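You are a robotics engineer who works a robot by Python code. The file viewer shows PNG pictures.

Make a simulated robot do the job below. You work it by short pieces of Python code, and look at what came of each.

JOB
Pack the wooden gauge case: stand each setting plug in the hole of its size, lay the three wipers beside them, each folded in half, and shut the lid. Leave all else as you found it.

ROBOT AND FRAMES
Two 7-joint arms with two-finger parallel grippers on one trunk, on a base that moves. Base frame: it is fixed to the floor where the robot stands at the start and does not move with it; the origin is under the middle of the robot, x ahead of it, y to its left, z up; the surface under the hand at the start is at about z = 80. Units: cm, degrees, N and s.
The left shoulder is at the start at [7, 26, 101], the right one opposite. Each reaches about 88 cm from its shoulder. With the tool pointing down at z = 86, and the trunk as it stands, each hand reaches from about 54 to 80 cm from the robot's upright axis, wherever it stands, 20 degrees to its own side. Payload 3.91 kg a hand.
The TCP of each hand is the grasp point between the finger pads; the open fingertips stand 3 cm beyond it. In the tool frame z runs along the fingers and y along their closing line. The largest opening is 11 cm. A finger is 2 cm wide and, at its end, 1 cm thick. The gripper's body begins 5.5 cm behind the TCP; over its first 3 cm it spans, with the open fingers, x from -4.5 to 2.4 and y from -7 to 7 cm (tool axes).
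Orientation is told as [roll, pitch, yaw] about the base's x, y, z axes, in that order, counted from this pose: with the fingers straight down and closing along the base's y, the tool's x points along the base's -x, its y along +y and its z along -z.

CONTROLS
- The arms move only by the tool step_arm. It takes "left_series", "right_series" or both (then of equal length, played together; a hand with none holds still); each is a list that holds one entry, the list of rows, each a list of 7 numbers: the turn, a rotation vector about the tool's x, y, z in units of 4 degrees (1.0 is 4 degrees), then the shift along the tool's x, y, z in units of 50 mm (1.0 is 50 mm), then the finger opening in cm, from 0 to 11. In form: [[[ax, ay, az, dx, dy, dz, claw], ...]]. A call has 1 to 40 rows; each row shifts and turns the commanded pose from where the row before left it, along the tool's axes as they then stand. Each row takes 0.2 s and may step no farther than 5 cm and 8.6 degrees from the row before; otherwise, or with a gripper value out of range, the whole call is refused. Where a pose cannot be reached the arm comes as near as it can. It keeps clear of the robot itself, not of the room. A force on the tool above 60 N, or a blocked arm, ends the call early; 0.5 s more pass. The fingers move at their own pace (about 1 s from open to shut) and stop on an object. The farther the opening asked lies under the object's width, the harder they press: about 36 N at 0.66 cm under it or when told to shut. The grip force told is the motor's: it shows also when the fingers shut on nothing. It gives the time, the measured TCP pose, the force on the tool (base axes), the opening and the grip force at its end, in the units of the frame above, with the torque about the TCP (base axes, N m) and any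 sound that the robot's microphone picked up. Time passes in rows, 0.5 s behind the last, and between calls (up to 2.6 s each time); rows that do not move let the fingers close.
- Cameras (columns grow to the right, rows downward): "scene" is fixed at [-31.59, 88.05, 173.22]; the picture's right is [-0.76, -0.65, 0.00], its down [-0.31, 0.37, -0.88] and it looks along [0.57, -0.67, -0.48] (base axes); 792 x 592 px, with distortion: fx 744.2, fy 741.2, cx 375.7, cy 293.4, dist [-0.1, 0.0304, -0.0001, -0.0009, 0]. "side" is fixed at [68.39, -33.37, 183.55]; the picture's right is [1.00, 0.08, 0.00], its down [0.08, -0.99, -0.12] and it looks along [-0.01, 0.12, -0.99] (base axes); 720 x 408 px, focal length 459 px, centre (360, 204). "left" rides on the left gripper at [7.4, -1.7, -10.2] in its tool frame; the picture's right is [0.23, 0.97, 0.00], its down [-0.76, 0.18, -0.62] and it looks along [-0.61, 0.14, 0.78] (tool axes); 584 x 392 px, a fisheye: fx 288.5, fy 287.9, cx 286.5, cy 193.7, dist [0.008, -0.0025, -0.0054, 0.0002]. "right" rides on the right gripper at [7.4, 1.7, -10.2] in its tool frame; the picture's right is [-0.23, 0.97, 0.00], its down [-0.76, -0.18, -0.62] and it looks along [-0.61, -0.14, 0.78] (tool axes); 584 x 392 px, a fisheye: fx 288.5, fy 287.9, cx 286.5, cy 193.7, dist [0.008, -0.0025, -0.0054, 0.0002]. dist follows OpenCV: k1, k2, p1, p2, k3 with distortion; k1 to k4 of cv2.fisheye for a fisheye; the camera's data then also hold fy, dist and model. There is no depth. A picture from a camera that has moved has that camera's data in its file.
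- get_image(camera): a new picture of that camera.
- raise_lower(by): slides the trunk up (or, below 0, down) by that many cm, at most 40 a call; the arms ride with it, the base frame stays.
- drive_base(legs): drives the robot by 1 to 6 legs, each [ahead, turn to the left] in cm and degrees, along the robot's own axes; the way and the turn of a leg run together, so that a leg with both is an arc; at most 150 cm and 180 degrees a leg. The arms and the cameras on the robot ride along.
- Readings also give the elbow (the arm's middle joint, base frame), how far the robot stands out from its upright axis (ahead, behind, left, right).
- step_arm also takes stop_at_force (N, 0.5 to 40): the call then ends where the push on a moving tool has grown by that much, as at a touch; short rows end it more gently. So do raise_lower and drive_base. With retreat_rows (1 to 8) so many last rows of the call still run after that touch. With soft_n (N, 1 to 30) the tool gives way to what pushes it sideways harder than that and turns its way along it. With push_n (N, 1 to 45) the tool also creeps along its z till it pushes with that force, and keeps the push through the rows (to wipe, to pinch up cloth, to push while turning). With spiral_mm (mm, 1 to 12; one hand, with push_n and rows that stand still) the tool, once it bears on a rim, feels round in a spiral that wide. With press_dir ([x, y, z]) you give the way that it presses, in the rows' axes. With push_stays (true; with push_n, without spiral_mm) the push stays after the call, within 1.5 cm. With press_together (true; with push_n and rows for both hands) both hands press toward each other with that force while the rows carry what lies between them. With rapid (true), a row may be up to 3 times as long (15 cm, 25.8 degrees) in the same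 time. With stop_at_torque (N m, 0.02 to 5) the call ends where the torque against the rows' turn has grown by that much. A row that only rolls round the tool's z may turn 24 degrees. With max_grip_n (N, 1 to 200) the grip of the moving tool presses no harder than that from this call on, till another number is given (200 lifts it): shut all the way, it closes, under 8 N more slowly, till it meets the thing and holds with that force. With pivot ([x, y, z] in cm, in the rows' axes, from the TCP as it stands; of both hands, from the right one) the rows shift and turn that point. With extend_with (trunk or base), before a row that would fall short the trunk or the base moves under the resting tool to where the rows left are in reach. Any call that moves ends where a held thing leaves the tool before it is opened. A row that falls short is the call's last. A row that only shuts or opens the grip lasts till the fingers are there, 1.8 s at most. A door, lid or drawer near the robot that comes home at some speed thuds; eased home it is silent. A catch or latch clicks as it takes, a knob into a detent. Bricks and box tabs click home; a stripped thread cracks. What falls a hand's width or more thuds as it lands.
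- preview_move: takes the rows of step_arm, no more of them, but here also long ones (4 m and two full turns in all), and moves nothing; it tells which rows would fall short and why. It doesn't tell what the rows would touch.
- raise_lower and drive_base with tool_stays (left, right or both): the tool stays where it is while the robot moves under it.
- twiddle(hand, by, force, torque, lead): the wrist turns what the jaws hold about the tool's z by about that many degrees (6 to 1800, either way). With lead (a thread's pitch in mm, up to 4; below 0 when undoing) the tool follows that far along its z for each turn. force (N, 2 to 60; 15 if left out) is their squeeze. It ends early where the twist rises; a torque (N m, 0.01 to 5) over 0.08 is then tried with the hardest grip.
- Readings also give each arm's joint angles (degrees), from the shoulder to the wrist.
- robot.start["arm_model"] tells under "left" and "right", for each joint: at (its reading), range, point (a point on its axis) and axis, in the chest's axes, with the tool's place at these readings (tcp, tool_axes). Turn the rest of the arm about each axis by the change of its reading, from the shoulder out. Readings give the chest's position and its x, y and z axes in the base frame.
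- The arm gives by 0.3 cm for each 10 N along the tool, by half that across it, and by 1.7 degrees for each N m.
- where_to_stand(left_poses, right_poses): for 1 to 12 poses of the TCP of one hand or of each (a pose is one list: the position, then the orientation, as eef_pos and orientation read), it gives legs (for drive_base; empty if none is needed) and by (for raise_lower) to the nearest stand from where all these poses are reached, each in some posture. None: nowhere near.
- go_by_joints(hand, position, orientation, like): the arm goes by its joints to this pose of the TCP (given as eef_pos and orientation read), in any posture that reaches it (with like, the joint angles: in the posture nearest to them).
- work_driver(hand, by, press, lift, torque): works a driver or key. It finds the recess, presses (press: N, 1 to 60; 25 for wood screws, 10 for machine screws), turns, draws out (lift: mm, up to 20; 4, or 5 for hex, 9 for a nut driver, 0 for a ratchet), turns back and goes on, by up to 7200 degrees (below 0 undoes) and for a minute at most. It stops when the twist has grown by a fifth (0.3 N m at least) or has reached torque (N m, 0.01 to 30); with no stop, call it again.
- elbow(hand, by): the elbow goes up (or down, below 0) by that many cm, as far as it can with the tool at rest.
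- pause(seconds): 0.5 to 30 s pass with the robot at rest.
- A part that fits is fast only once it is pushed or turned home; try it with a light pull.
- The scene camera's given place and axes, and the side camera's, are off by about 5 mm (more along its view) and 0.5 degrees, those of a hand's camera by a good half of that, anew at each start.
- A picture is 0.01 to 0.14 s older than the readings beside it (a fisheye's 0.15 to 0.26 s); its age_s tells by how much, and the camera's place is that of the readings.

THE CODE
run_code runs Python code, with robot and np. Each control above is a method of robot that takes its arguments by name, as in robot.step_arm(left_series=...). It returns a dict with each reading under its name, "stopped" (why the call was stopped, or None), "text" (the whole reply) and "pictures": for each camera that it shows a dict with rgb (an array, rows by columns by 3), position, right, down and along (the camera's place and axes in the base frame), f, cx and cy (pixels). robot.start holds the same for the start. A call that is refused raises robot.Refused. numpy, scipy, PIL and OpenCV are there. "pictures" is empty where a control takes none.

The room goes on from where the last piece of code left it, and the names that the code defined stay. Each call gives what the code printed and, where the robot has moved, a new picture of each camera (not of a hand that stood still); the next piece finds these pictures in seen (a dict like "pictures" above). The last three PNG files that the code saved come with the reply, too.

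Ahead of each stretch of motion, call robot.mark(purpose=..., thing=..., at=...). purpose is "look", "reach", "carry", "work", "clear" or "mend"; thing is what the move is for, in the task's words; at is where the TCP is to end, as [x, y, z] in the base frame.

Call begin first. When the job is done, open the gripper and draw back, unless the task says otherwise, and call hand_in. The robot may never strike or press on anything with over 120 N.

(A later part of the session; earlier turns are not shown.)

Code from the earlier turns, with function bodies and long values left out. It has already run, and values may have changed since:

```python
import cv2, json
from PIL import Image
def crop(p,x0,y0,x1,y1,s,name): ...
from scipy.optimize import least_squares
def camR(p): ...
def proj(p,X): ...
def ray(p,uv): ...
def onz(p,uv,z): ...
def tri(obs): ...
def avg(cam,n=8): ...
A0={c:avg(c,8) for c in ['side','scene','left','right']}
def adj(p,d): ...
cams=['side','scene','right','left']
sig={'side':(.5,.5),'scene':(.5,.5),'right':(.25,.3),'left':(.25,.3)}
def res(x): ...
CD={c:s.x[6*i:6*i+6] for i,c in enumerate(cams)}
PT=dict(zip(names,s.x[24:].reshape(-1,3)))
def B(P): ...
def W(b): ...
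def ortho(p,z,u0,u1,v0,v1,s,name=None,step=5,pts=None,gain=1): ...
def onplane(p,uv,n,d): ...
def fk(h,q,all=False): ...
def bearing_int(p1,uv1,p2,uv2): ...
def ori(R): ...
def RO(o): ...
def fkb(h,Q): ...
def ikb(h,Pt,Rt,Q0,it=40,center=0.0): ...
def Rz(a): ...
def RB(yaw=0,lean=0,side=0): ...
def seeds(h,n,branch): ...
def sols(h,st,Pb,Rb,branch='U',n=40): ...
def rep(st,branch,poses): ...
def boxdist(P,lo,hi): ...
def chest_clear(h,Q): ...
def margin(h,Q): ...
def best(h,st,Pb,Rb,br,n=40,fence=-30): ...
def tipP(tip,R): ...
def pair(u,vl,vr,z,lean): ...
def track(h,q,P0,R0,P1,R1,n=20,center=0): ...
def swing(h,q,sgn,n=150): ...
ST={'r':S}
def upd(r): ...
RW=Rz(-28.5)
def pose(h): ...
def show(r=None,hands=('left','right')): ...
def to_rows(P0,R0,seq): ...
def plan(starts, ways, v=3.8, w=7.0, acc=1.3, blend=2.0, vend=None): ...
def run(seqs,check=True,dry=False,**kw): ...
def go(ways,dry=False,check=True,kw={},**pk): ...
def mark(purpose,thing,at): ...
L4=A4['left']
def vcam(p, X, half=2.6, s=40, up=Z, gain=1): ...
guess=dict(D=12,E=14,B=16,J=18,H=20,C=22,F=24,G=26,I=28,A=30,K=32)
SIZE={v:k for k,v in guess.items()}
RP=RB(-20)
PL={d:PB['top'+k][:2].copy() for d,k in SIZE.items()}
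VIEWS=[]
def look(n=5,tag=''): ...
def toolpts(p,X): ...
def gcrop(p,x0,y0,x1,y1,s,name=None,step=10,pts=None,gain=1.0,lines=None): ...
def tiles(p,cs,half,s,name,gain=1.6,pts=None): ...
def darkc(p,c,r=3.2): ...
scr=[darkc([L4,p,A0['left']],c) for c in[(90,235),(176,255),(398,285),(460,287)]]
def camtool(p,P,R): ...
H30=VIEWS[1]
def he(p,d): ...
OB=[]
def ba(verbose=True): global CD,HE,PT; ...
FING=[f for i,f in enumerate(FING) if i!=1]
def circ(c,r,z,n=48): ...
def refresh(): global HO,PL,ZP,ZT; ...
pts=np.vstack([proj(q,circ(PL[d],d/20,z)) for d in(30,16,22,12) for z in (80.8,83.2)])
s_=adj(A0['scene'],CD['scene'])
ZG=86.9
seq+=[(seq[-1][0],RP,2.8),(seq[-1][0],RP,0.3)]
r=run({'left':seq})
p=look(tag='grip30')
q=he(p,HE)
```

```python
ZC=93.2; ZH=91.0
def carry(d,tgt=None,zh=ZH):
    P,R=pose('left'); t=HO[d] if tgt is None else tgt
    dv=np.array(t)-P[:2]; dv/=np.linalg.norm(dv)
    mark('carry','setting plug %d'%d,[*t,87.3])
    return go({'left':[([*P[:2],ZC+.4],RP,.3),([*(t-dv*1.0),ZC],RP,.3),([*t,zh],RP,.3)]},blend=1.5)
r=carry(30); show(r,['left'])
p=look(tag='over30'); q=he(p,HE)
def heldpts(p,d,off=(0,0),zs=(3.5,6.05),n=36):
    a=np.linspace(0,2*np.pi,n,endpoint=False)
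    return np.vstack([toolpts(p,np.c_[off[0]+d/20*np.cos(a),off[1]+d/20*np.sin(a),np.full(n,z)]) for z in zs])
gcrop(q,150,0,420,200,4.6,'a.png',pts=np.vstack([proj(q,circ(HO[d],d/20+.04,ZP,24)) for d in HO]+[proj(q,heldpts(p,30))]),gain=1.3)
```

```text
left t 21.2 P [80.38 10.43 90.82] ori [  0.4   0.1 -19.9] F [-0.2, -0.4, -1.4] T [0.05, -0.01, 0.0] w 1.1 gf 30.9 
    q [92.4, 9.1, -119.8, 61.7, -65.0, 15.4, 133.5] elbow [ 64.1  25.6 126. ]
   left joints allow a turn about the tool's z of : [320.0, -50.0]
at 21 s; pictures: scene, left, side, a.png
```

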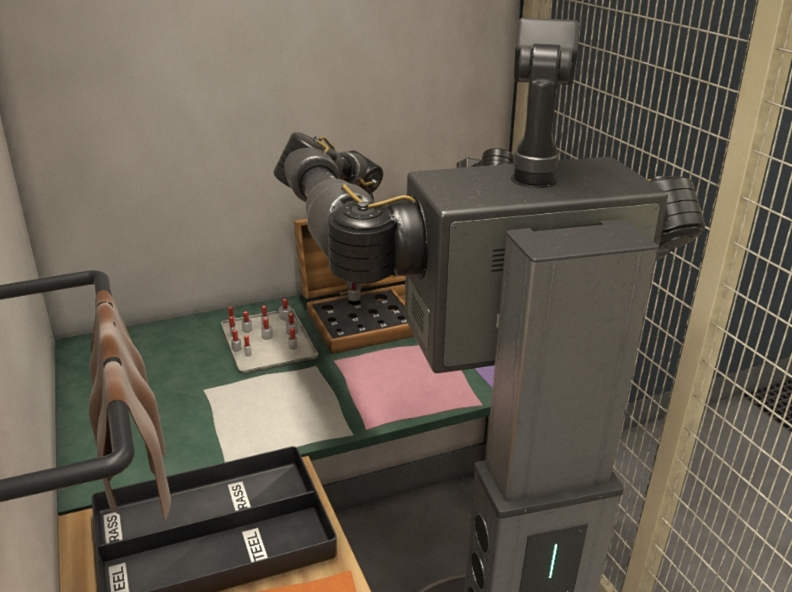

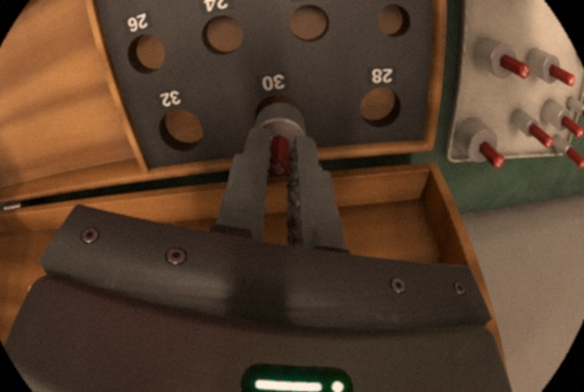

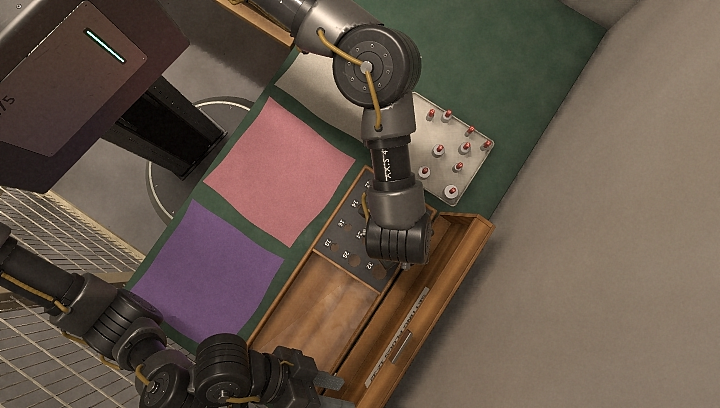

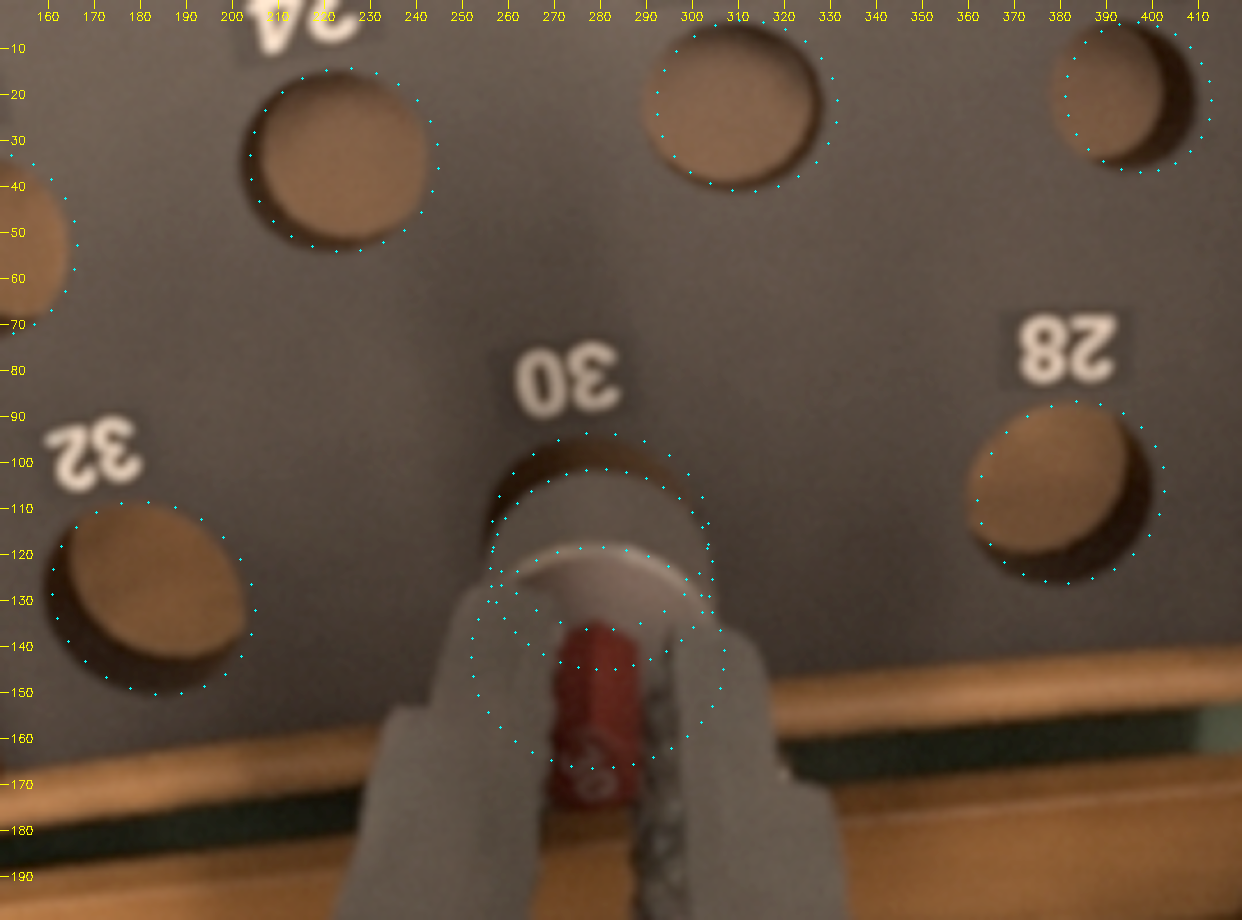

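```python
from scipy.ndimage import map_coordinates
TC,TR=camtool(L4,L4['P'],L4['R'])
def fixpose(p):
    # tool pose that goes with the picture's own camera data
    Rw=camR(p).T@TR; p['R']=RW.T@Rw; p['P']=B(p['position']-Rw@TC); return p
def look(n=5,tag=''):
    p=fixpose(avg('left',n)); p['tag']=tag; VIEWS.append(p); return p
print(p['P'],ori(p['R'])); fixpose(p); print(p['P'],ori(p['R']))
def samp(p,uv): return np.stack([map_coordinates(p['rgbf'][...,c],[uv[:,1],uv[:,0]],order=1,mode='nearest') for c in range(3)],1)
def free(uv):
    x,y=uv[:,0],uv[:,1]
    return (x>3)&(x<580)&(y>2)&(y<195+(x-80)*.13)&(np.hypot(x-286,y-194)<305)&~((x>225)&(x<335)&(y>122))
def rimpts(q,c,r,z,angs,mask=free,span=.3,minc=14):
    out=[]; rs=np.linspace(r+span,r-span,41)
    for a in angs:
        e=np.array([np.cos(a),np.sin(a)]); uv=proj(q,W(np.c_[c+rs[:,None]*e,np.full(41,z)]))
        if not mask(uv).all(): continue
        s=samp(q,uv); d=np.linalg.norm(s-s[:5].mean(0),axis=1)
        i=np.argmax(d>minc)
        if d[i]<=minc: continue
        j=i
        while j<40 and d[j+1]>d[j]+.25: j+=1
        hf=d[j]/2; k=np.argmax(d>=hf)
        if k<3: continue
        rr=rs[k-1]+(rs[k]-rs[k-1])*(hf-d[k-1])/(d[k]-d[k-1]); out.append(c+rr*e)
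    return np.array(out)
def fitcirc(pts,c,r,fixr=False):
    f=lambda x:np.linalg.norm(pts-x[:2],axis=1)-(r if fixr else x[2])
    s=least_squares(f,np.r_[c,r],loss='soft_l1',f_scale=.015); return s.x,np.median(np.abs(f(s.x)))
def fitholes(p,ds,z=None):
    q=he(p,HE); z=z or ZP; out={}
    for d in ds:
        c=HO[d].copy(); r=d/20+.04; ok=True
        for it in range(3):
            pts=rimpts(q,c,r,z,np.linspace(0,2*np.pi,60,endpoint=False),span=.35 if it==0 else .25)
            if len(pts)<36: ok=False; break
            x,e=fitcirc(pts,c,r); c=x[:2]
        if ok: out[d]=(x,e,len(pts))
    return out
for v in (VIEWS[0],VIEWS[1],p):
    fixpose(v); print(v['tag'])
    for d,(x,e,n) in fitholes(v,[d for d in HO if not(v is p and d==30)]).items(): print(' ',d,x[:2],x[:2]-HO[d],'dia',round(20*x[2],2),round(e,3),n)
```

```text
[80.384 10.43  90.82 ] [  0.4   0.1 -19.9]
[80.39  10.42  90.815] [  0.42    0.061 -19.973]
stand
  20 [74.445 18.24 ] [-0.053  0.015] dia 21.39 0.02 55
  22 [74.487 12.988] [-0.004 -0.051] dia 23.46 0.016 58
  24 [74.459  7.821] [-0.037 -0.051] dia 25.3 0.016 60
  26 [74.471  2.656] [-0.009 -0.071] dia 26.91 0.017 60
  28 [80.333 17.363] [0.04  0.027] dia 29.0 0.019 59
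  30 [80.346 10.43 ] [ 0.033 -0.029] dia 30.99 0.013 55
  32 [80.349  3.517] [-0.005 -0.082] dia 32.81 0.01 56
hover30
  12 [69.415 18.199] [ 0.012 -0.023] dia 12.22 0.004 60
  14 [69.412 13.023] [ 0.012 -0.012] dia 14.09 0.004 60
  16 [69.407  7.83 ] [ 0.002 -0.029] dia 15.96 0.007 60
  18 [69.396  2.666] [-0.017 -0.039] dia 18.05 0.006 51
over30
  20 [74.48  18.006] [-0.017 -0.218] dia 20.78 0.007 52
  22 [74.488 12.864] [-0.003 -0.176] dia 22.95 0.007 52
  24 [74.492  7.721] [-0.004 -0.15 ] dia 24.74 0.005 60
  26 [74.502  2.579] [ 0.023 -0.148] dia 26.65 0.009 60
  28 [80.314 17.164] [ 0.022 -0.171] dia 28.77 0.008 60
  32 [80.34   3.422] [-0.014 -0.176] dia 32.63 0.007 60
at 21 s; pictures: none, as the robot has not moved
```

```python
tg=HO[30]+[0.005,-0.17]
mark('work','setting plug 30',[*tg,87.3])
P,R=pose('left')
zs=[90.55,90.25,90.0,89.8,89.6,89.4,89.15,88.8,88.4,88.05,87.8,87.6,87.45,87.3,87.15,87.0]
seq=[(np.array([*tg,z]),RP,.3) for z in zs]
r=run({'left':seq},stop_at_force=5); print(r['stopped']); show(r,['left'])
p=look(tag='in30'); q=he(p,HE); print(p['P'],ori(p['R']))
gcrop(q,150,0,420,200,4.6,'a.png',pts=np.vstack([proj(q,circ(HO[d]+[0,-.17],d/20+.04,ZP,24)) for d in HO]),gain=1.3)
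```

```text
stopped in row 11 (left hand): the force on the tool changed by as much as was asked; the commanded pose now lies on the row's line, as far along as the tool got
STOPPED stopped in row 11 (left hand): the force on the tool changed by as much as was asked; the commanded pose now lies on the row's line, as far along as the tool got
left t 23.9 P [80.31 10.36 88.29] ori [ -0.    0.1 -19.9] F [0.8, 0.8, -1.8] T [0.08, -0.04, 0.02] w 1.1 gf 31.0 
    q [89.6, 8.4, -120.1, 59.0, -63.4, 14.6, 132.3] elbow [ 63.9  25.2 124.1]
   left joints allow a turn about the tool's z of : [320.0, -50.0]
   stopped in row 11 (left hand) : the force on the tool changed by as much as was asked; the commanded pose now lies on the row's line, as far along as the tool got
[80.321 10.348 88.283] [  0.011   0.135 -19.986]
at 24 s; pictures: scene, left, side, a.png
```

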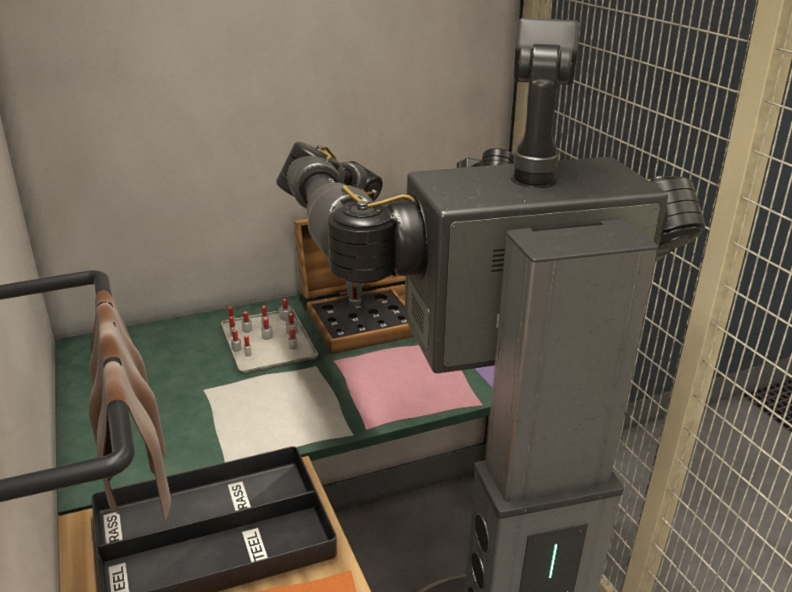

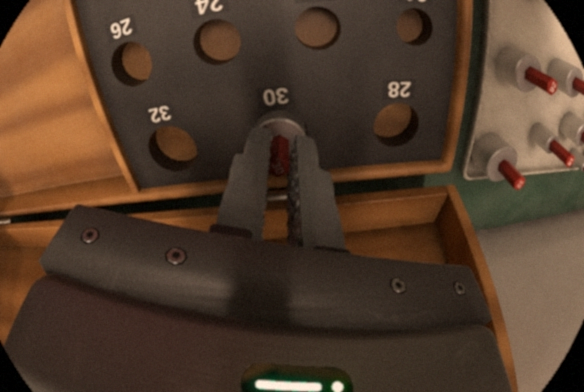

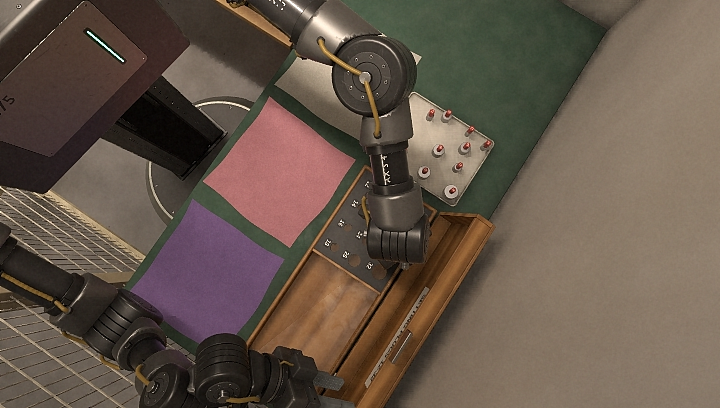

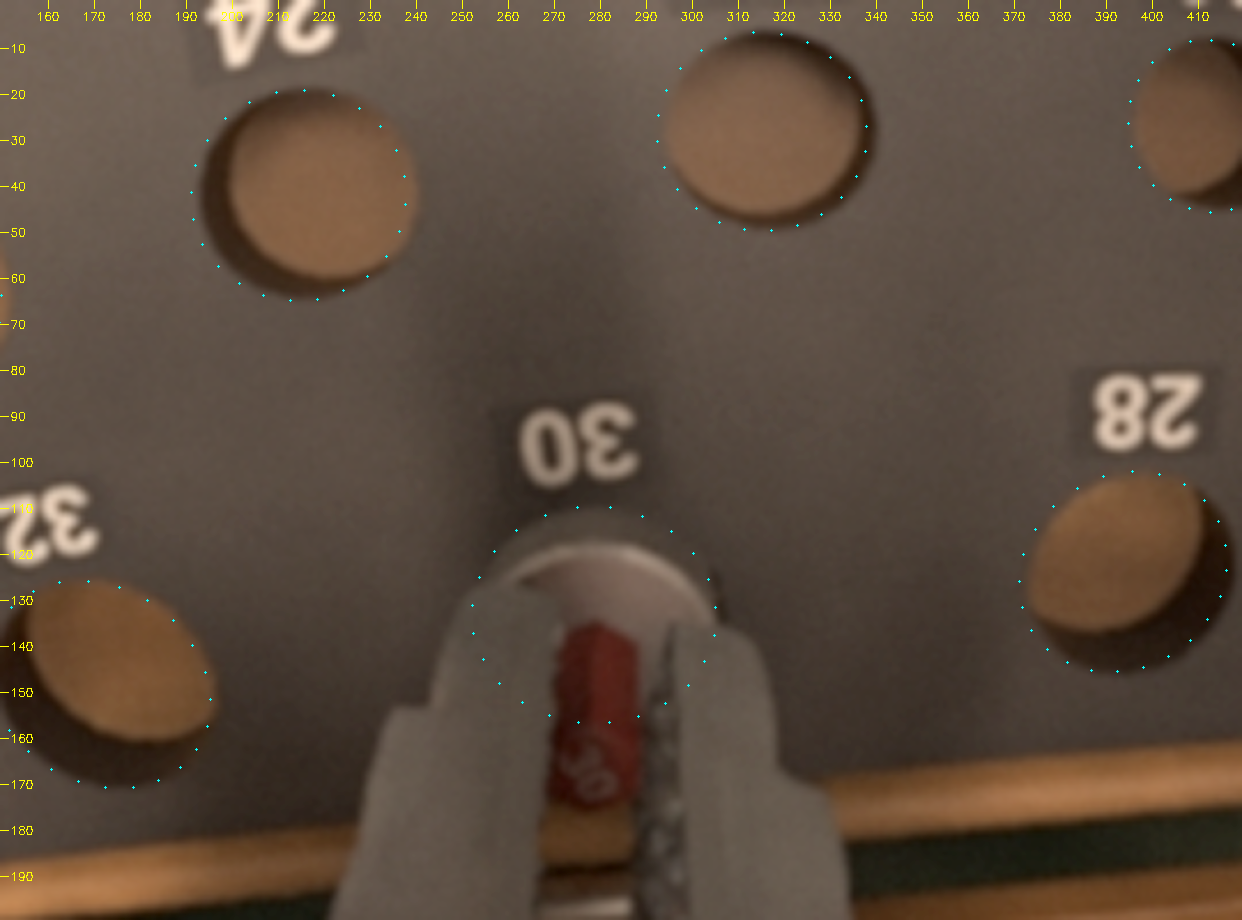

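```python
for d,(x,e,n) in fitholes(p,[20,22,24,26,28,32]).items(): print(' ',d,x[:2]-HO[d],'dia',round(20*x[2],2),round(e,3),n)
p2=look(3); VIEWS.pop(); print(p2['P'],ori(p2['R']),p2['age_s'],[v['age_s'] for v in VIEWS])
for d,(x,e,n) in fitholes(p2,[20,22,24,26,28,32]).items(): print(' ',d,x[:2]-HO[d],'dia',round(20*x[2],2),round(e,3),n)
gcrop(q,100,0,450,200,3.6,'a.png',pts=np.vstack([proj(q,circ(HO[d]+[0,-.06],d/20+.04,82.22,40)) for d in HO if d!=30]),gain=1.3)
```

```text
20 [-0.035 -0.085] dia 20.87 0.008 60
  22 [-0.012 -0.07 ] dia 22.95 0.007 56
  24 [-0.005 -0.053] dia 24.88 0.006 60
  26 [ 0.029 -0.076] dia 26.73 0.008 60
  28 [ 0.037 -0.035] dia 28.78 0.009 60
  32 [ 0.005 -0.096] dia 32.67 0.009 59
[80.321 10.348 88.283] [  0.011   0.135 -19.986] 0.232 [0.208, 0.213, 0.216, 0.204, 0.232]
  20 [-0.034 -0.085] dia 20.89 0.008 60
  22 [-0.012 -0.067] dia 22.93 0.007 56
  24 [-0.004 -0.051] dia 24.87 0.005 60
  26 [ 0.027 -0.077] dia 26.74 0.008 60
  28 [ 0.039 -0.034] dia 28.81 0.011 60
  32 [ 0.007 -0.093] dia 32.71 0.007 58
at 24 s; pictures: a.png
```

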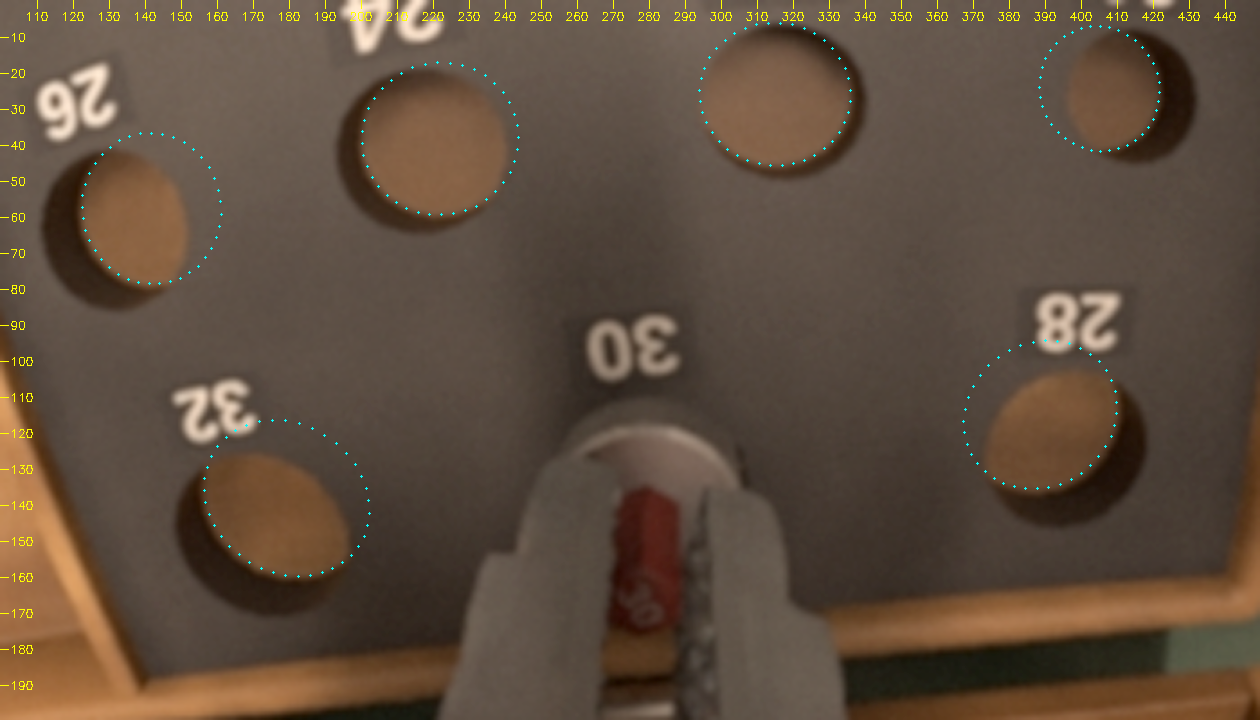

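```python
fh=fitholes(p,[20,22,24,26,28,32])
for d in HO: HO[d]=fh[d][0][:2].copy() if d in fh else HO[d]+[0,-.065]
ZF=88.29; ZC=94.3; ZE=91.6
def fetch(d,via=None,prev=None):
    P,R=pose('left'); t=PL[d]
    mark('clear','setting plug %d'%prev,[*P[:2],ZE])
    mark('reach','setting plug %d'%d,[*t,ZG])
    ways=[([*P[:2],ZE+.5],RP,2.8)]+([([*via,ZE],RP,2.8)] if via is not None else [])+[([*t,ZE-.6],RP,2.8),([*t,ZG],RP,2.8)]
    seq=[(P,R,2.8)]+plan({'left':(P,R,2.8)},{'left':ways},blend=1.3,vend=.7)['left']
    seq+=[(seq[-1][0],RP,2.8),(seq[-1][0],RP,0.3)]
    r=run({'left':seq},stop_at_force=None) if False else run({'left':seq}); show(r,['left'])
    p=look(tag='grip%d'%d); return p
def showgrip(p,d,name,off=(0,0)):
    q=he(p,HE); return gcrop(q,235,90,325,190,6,name,pts=proj(q,heldpts(p,d,off)),gain=1.5)
p=fetch(32,via=[80.8,26.4],prev=30); showgrip(p,32,'a.png')
```

```text
left t 27.6 P [84.06 26.88 86.88] ori [ -0.1   0.1 -20. ] F [-0.3, 0.6, 1.9] T [0.01, -0.03, 0.0] w 0.99 gf 22.4 
    q [88.0, 22.2, -124.1, 52.9, -59.9, 18.8, 114.4] elbow [ 63.4  34.4 123.3]
   left_mean force : [-0.23, 0.13, 0.8]
   right_mean force : [0.26, -0.46, -0.17]
   left joints allow a turn about the tool's z of : [300.0, -80.0]
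at 28 s; pictures: scene, left, side, a.png
```

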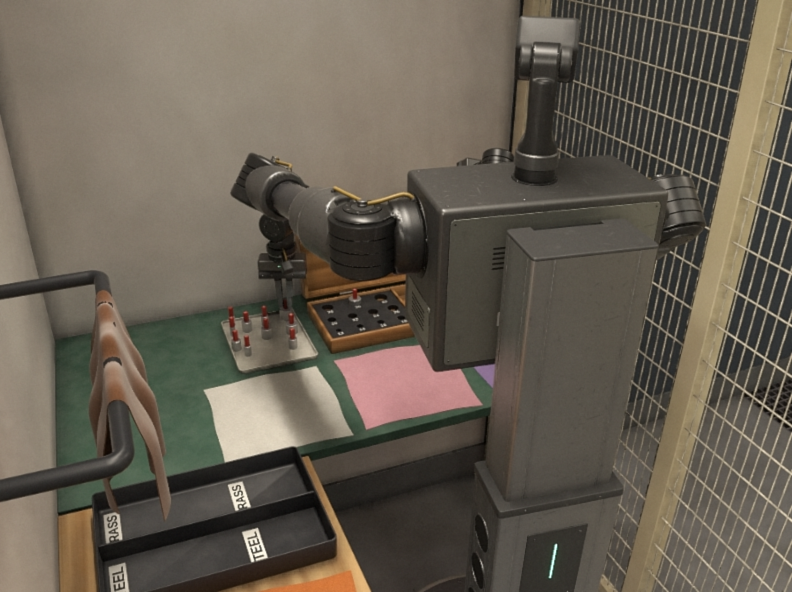

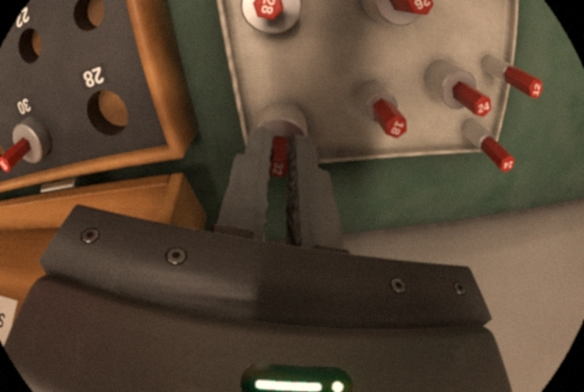

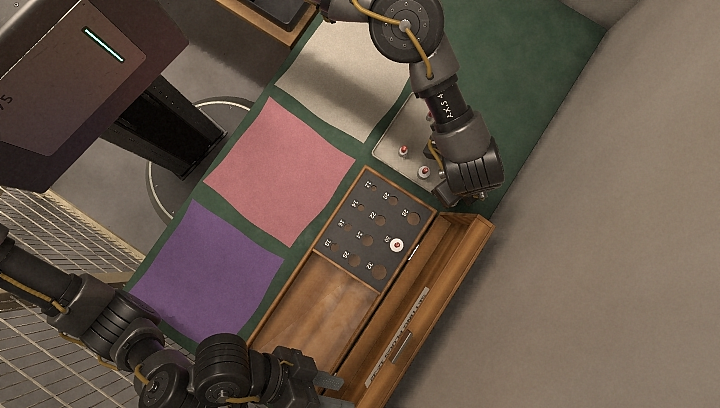

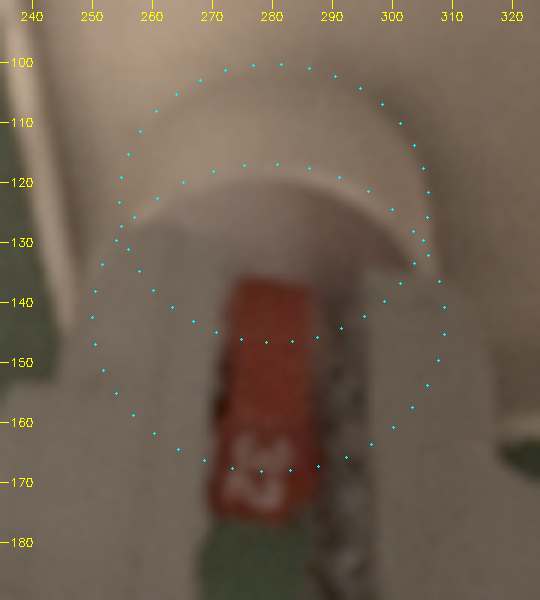

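```python
ZH=90.6
def carry(d,via=None):
    P,R=pose('left'); t=HO[d]; src=P[:2] if via is None else np.array(via)
    dv=t-src; dv/=np.linalg.norm(dv)
    mark('carry','setting plug %d'%d,[*t,ZF])
    ways=[([*P[:2],ZC+.3 if via is None else 92.5],RP,0)]+([([*via,ZC],RP,0)] if via is not None else [])+[([*(t-dv*.5),ZC],RP,0),([*t,ZH],RP,0)]
    seq=plan({'left':(P,R,0)},{'left':ways},blend=1.3,vend=.6)['left']; seq+=[seq[-1]]
    r=run({'left':seq}); show(r,['left'])
    return look(tag='over%d'%d)
DONE=[30]
def aim(p,d,name='a.png'):
    q=he(p,HE); fh=fitholes(p,[k for k in HO if k!=d and k not in DONE]); offs=[];ws=[]
    for k,(x,e,n) in fh.items():
        good=e<.012 and abs(20*x[2]-k-.75)<.5
        print('  hole',k,(x[:2]-HO[k]).round(3),round(20*x[2],2),round(e,3),n,good)
        if good: offs.append(x[:2]-HO[k]); ws.append(1/np.linalg.norm(HO[k]-HO[d])**2)
    off=np.average(offs,0,ws) if offs else np.zeros(2); print('offset',off,'pose',p['P'],ori(p['R']))
    im=gcrop(q,235,85,325,185,10,None,pts=proj(q,heldpts(p,d,n=28)),gain=1.6)
    for u,v in proj(q,circ(HO[d]+off,d/20+.037,ZP,28)): cv2.circle(im,(int((u-235+.5)*10),int((v-85+.5)*10)),2,(255,0,255),-1)
    Image.fromarray(im).save(name); return off
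p=carry(32,via=[81,26]); off=aim(p,32)
```

```text
left t 30.9 P [80.3   3.51 90.56] ori [ -0.1  -0.3 -20.4] F [0.0, 0.0, -1.6] T [0.01, 0.0, -0.01] w 0.99 gf 22.1 
    q [89.6, -1.4, -118.7, 49.0, -67.0, 17.9, 131.9] elbow [ 63.   18.7 124.5]
   left joints allow a turn about the tool's z of : [320.0, -50.0]
  hole 20 [ 0.041 -0.039] 20.67 0.009 60 True
  hole 22 [ 0.039 -0.028] 22.79 0.008 54 True
  hole 24 [ 0.04  -0.029] 24.84 0.007 49 True
  hole 26 [ 0.042 -0.004] 26.84 0.007 60 True
  hole 28 [ 0.026 -0.035] 28.58 0.01 60 True
offset [ 0.04  -0.019] pose [80.316  3.509 90.55 ] [ -0.053  -0.248 -20.44 ]
at 31 s; pictures: scene, left, side, a.png
```

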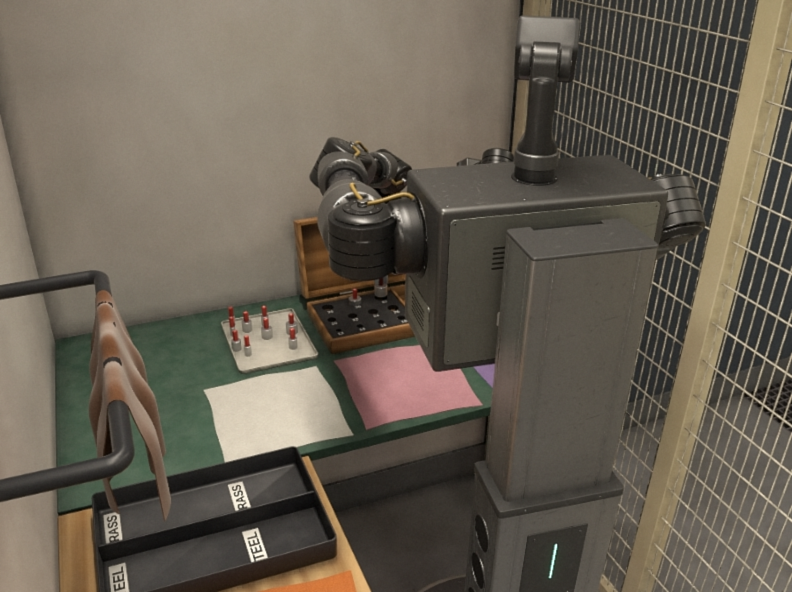

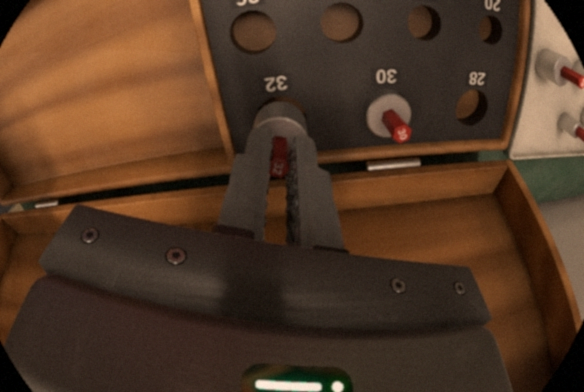

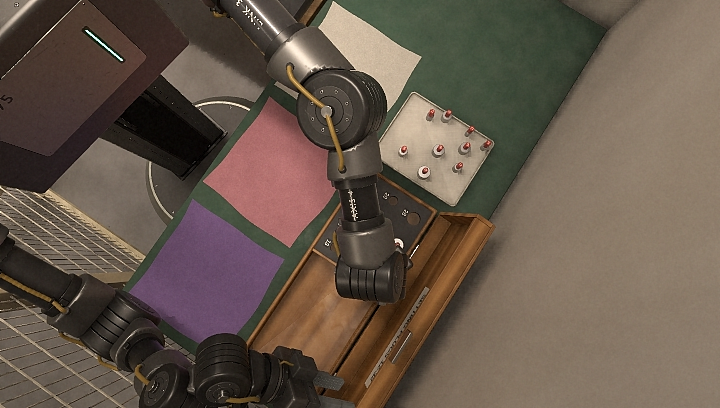

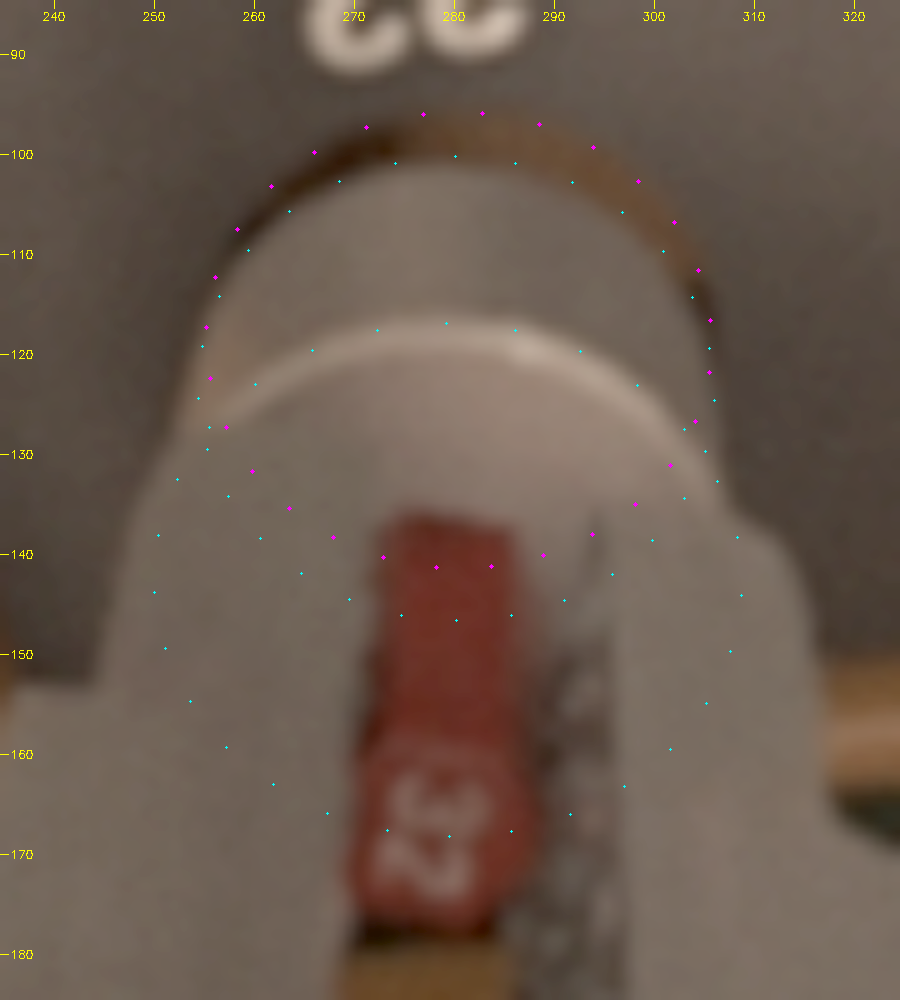

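```python
def insert(d,off,held=(0,-.04)):
    tg=HO[d]+off-(RP@np.array([*held,0]))[:2]
    mark('work','setting plug %d'%d,[*tg,ZF])
    zs=[90.3,89.95,89.7,89.45,89.15,88.8,88.5,88.32,88.24]
    r=run({'left':[(np.array([*tg,z]),RP,0) for z in zs]},stop_at_force=6); show(r,['left'])
    ok=pose('left')[0][2]<ZF+.2; print('target',tg,'seated',ok)
    if ok: DONE.append(d)
    return ok
ok=insert(32,off)
p=look(tag='in32'); showgrip(p,32,'a.png')
```

```text
left t 32.9 P [80.38  3.46 88.31] ori [ -0.1  -0.2 -19.9] F [-1.1, 0.0, -2.2] T [0.06, 0.05, 0.0] w 0.99 gf 22.2 
    q [87.0, -2.6, -119.8, 45.3, -65.6, 18.0, 130.9] elbow [ 62.7  18.  122.8]
   left joints allow a turn about the tool's z of : [320.0, -60.0]
target [80.413  3.521] seated True
at 33 s; pictures: scene, left, side, a.png
```

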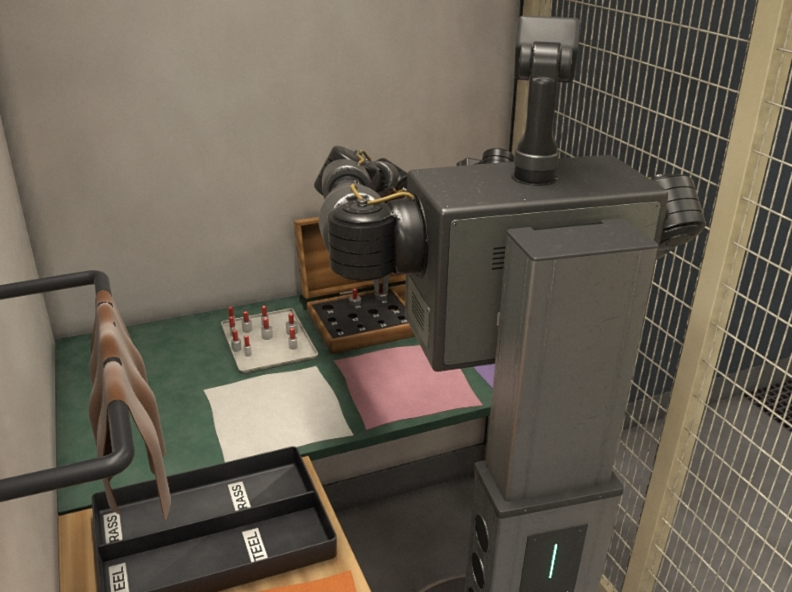

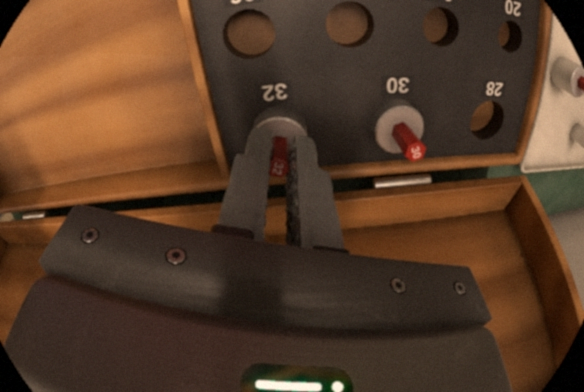

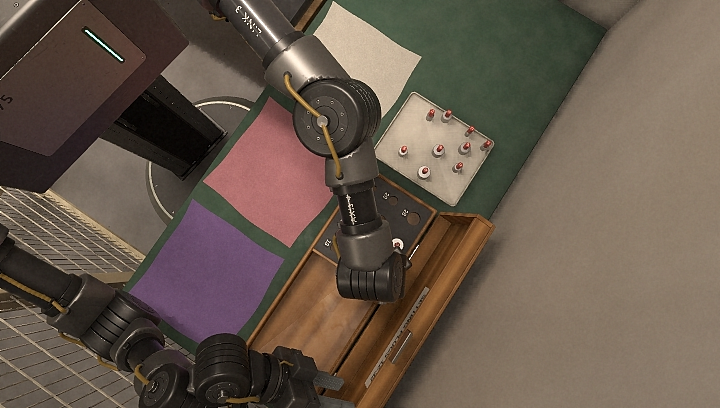

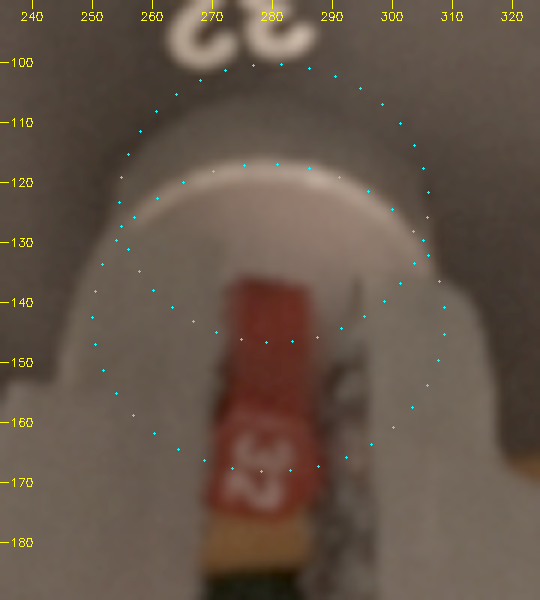

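```python
def fetch(d,prev,via=None):
    P,R=pose('left'); t=PL[d]
    mark('clear','setting plug %d'%prev,[*P[:2],ZE])
    run_up=[([*P[:2],ZE+.5],RP,2.8)]+([([*via,ZE],RP,2.8)] if via is not None else [])+[([*t,ZE-.4],RP,2.8),([*t,ZG],RP,2.8)]
    r=run({'left':[(P,R,2.8)]},check=False)
    mark('reach','setting plug %d'%d,[*t,ZG])
    seq=plan({'left':(*pose('left'),2.8)},{'left':run_up},blend=1.3,vend=.7)['left']
    seq+=[(seq[-1][0],RP,2.8),(seq[-1][0],RP,0)]
    r=run({'left':seq}); show(r,['left'])
    w=ST['r']['left_gripper_width']; assert .85<w<1.3 and not r['stopped'],'grip'
    return look(tag='grip%d'%d)
p=fetch(28,32); showgrip(p,28,'b.png')
p=carry(28); off=aim(p,28)
```

```text
left t 37.3 P [76.57 27.45 86.85] ori [ -0.1  -0.1 -19.9] F [-0.1, -0.3, 0.0] T [0.02, -0.03, 0.0] w 0.99 gf 36.1 
    q [90.9, 33.8, -120.8, 81.1, -59.9, 5.2, 126.7] elbow [ 61.4  41.6 124.9]
   left_mean force : [-0.05, -0.24, -0.09]
   right_mean force : [-0.36, 0.08, -0.12]
   left joints allow a turn about the tool's z of : [310.0, -50.0]
left t 39.7 P [80.41 17.24 90.6 ] ori [  0.3  -0.2 -20. ] F [-0.2, 0.0, -1.3] T [0.0, -0.03, 0.0] w 0.95 gf 35.6 
    q [92.6, 18.7, -118.4, 68.3, -65.0, 11.8, 129.7] elbow [ 63.8  31.9 126.1]
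   left joints allow a turn about the tool's z of : [310.0, -50.0]
  hole 18 [0.191 0.139] 18.39 0.01 60 True
  hole 20 [0.143 0.026] 21.02 0.011 60 True
  hole 22 [0.13  0.063] 22.72 0.006 60 True
  hole 24 [0.123 0.079] 24.57 0.008 60 True
  hole 26 [0.115 0.116] 26.39 0.009 60 True
offset [0.137 0.055] pose [80.428 17.224 90.591] [  0.328  -0.166 -20.036]
at 40 s; pictures: scene, left, side, b.png, a.png
```

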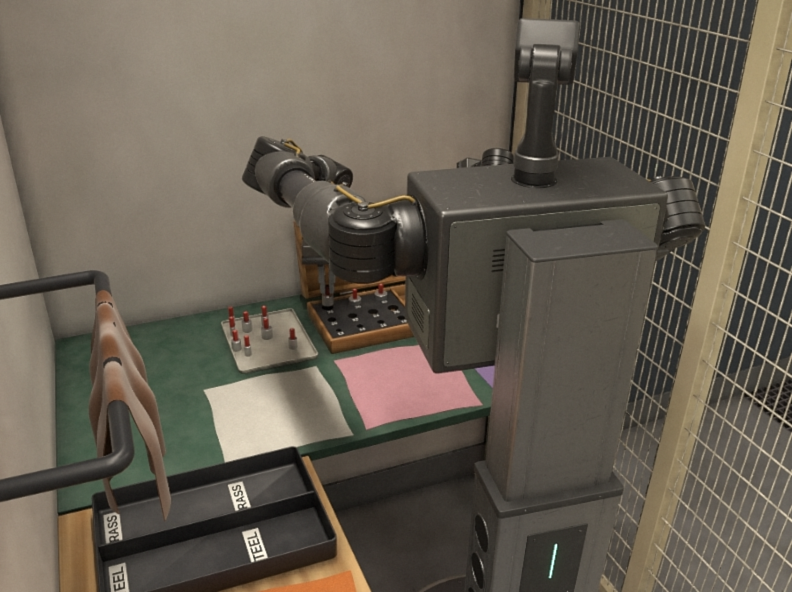

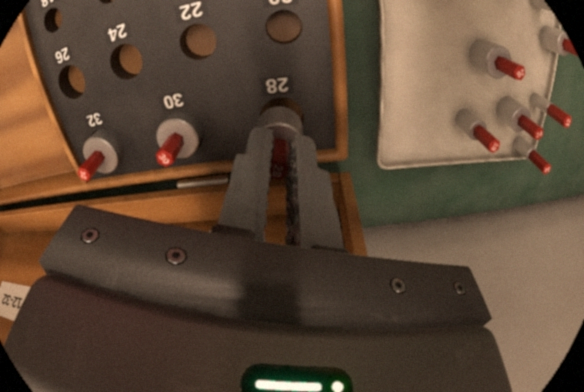

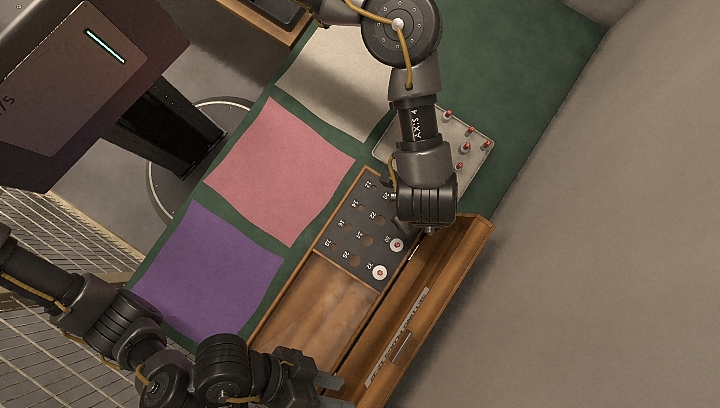

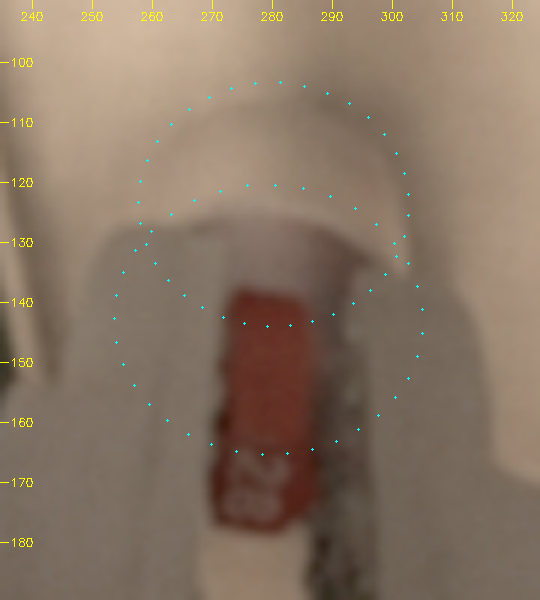

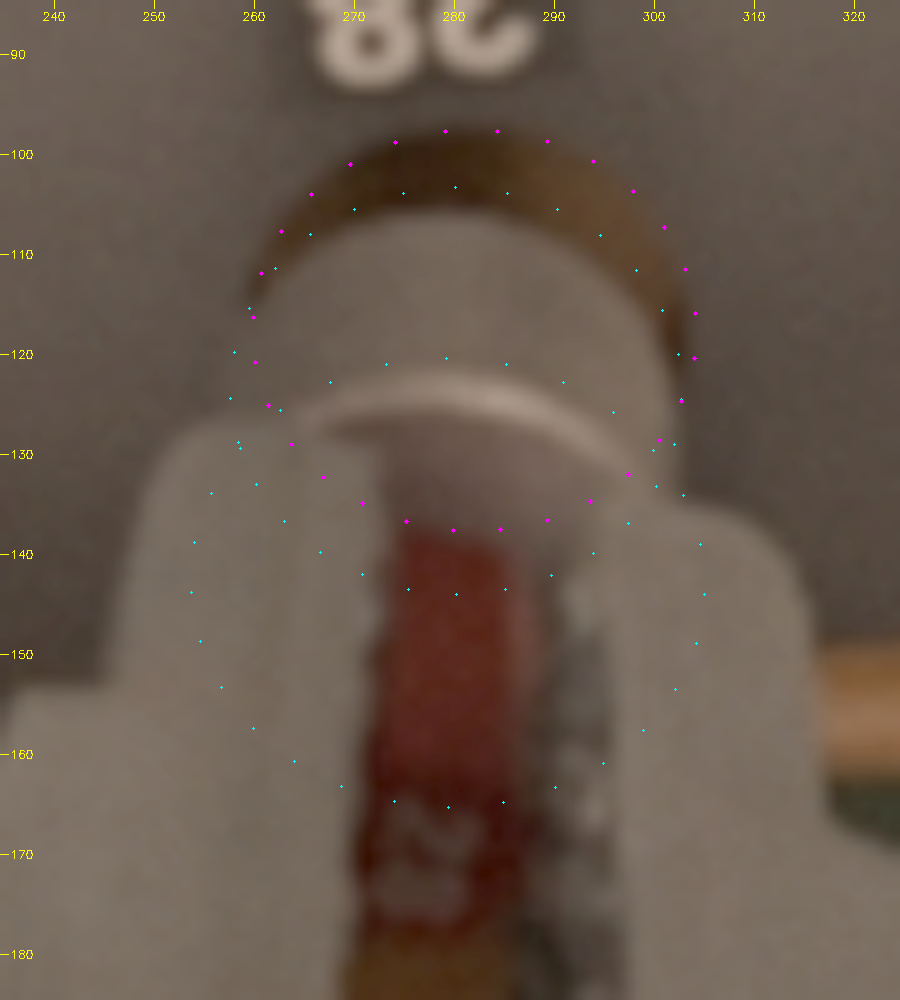

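```python
def heldfit(p,d):
    q=he(p,HE); r=d/20; pts=[]
    for a in np.radians(np.arange(-60,61,5)):
        e=np.array([np.cos(a),np.sin(a)]); rs=np.linspace(r-.42,r+.22,49)
        s=samp(q,proj(q,toolpts(p,np.c_[rs[:,None]*e,np.full(49,6.05)])))
        g=np.linalg.norm(np.gradient(cv2.GaussianBlur(s,(1,7),1.5),axis=0),axis=1); i=4+np.argmax(g[4:-3]); 
        wv=np.maximum(g[max(i-5,0):i+6]-.6*g[i],0); pts.append(np.r_[(wv*rs[max(i-5,0):i+6]).sum()/wv.sum()*e,g[i]])
    pts=np.array(pts); f=lambda x:(np.linalg.norm(pts[:,:2]-x,axis=1)-(r-.04))*np.minimum(pts[:,2]/1.5,1)
    s=least_squares(f,[0,0],loss='cauchy',f_scale=.02); return s.x,np.median(np.abs(f(s.x)))
for v in VIEWS:
    if v['tag'].startswith('over'): print(v['tag'],heldfit(v,int(v['tag'][4:])))
ok=insert(28,off*.7,held=(-.09,-.04))
```

```text
over30 (array([ 0.027, -0.03 ]), np.float64(0.011632328425639216))
over32 (array([-0.01 , -0.026]), np.float64(0.012606882268391795))
over28 (array([-0.136, -0.041]), np.float64(0.008141846908541694))
left t 41.7 P [80.3  17.43 88.26] ori [ -0.2  -0.1 -20. ] F [-0.6, 0.2, -1.6] T [0.01, 0.01, 0.0] w 0.95 gf 35.9 
    q [90.0, 18.6, -118.5, 66.4, -63.3, 11.1, 128.6] elbow [ 63.9  31.8 124.5]
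   left joints allow a turn about the tool's z of : [310.0, -50.0]
target [80.355 17.407] seated True
at 42 s; pictures: scene, left, side
```

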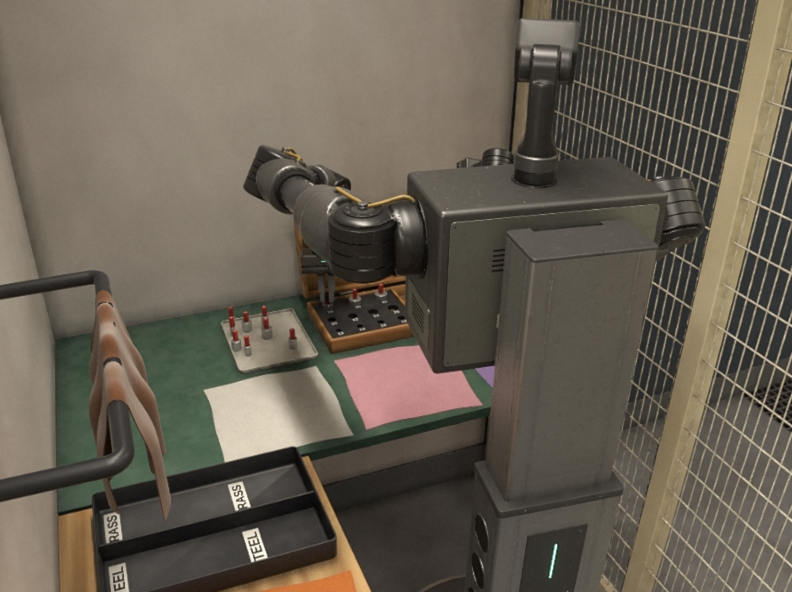

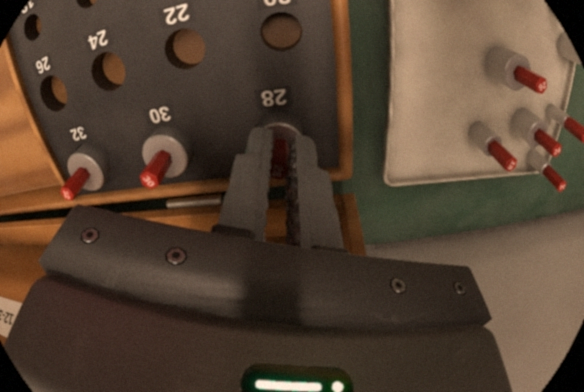

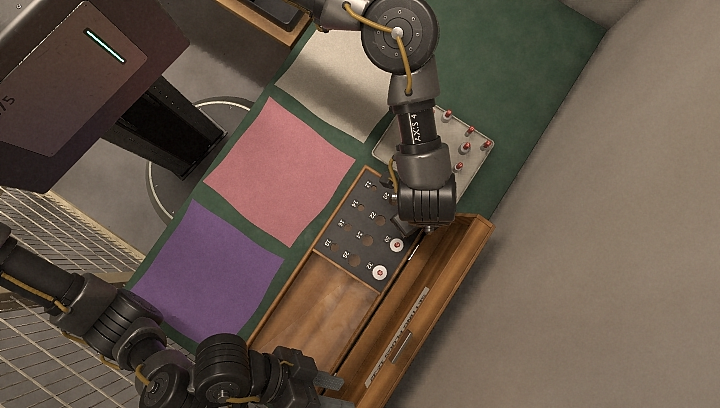

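```python
p=fetch(26,28); showgrip(p,26,'b.png')
p=carry(26); off=aim(p,26); hf=heldfit(p,26); print(hf)
```

```text
left t 45.8 P [76.74 33.41 86.95] ori [  0.4   0.3 -20. ] F [0.4, 0.0, 0.5] T [0.02, -0.01, 0.01] w 1.06 gf 35.3 
    q [92.1, 39.2, -123.2, 79.9, -59.1, 6.8, 120.1] elbow [ 59.9  44.9 125.3]
   left_mean force : [0.39, -0.03, 0.28]
   right_mean force : [-0.38, 0.11, -0.09]
   left joints allow a turn about the tool's z of : [300.0, -60.0]
left t 49.3 P [74.46  2.59 90.76] ori [ -0.2  -0.2 -20.1] F [0.0, 0.0, -0.8] T [0.01, -0.01, 0.0] w 1.06 gf 36.3 
    q [92.2, 4.1, -115.0, 71.2, -66.6, 9.8, 146.8] elbow [ 63.7  22.2 125.8]
   left joints allow a turn about the tool's z of : [330.0, -30.0]
  hole 12 [-0.106 -0.38 ] 12.09 0.007 60 False
  hole 14 [-0.097 -0.312] 14.56 0.009 60 True
  hole 16 [-0.095 -0.209] 16.67 0.006 60 True
  hole 18 [-0.086 -0.118] 18.78 0.013 60 False
  hole 20 [-0.186 -0.368] 20.32 0.009 60 True
  hole 22 [-0.201 -0.287] 22.32 0.009 60 True
  hole 24 [-0.202 -0.218] 24.35 0.009 60 True
offset [-0.165 -0.241] pose [74.468  2.577 90.748] [ -0.237  -0.199 -20.091]
(array([-0.021, -0.042]), np.float64(0.007635326355259542))
at 49 s; pictures: scene, left, side, b.png, a.png
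```

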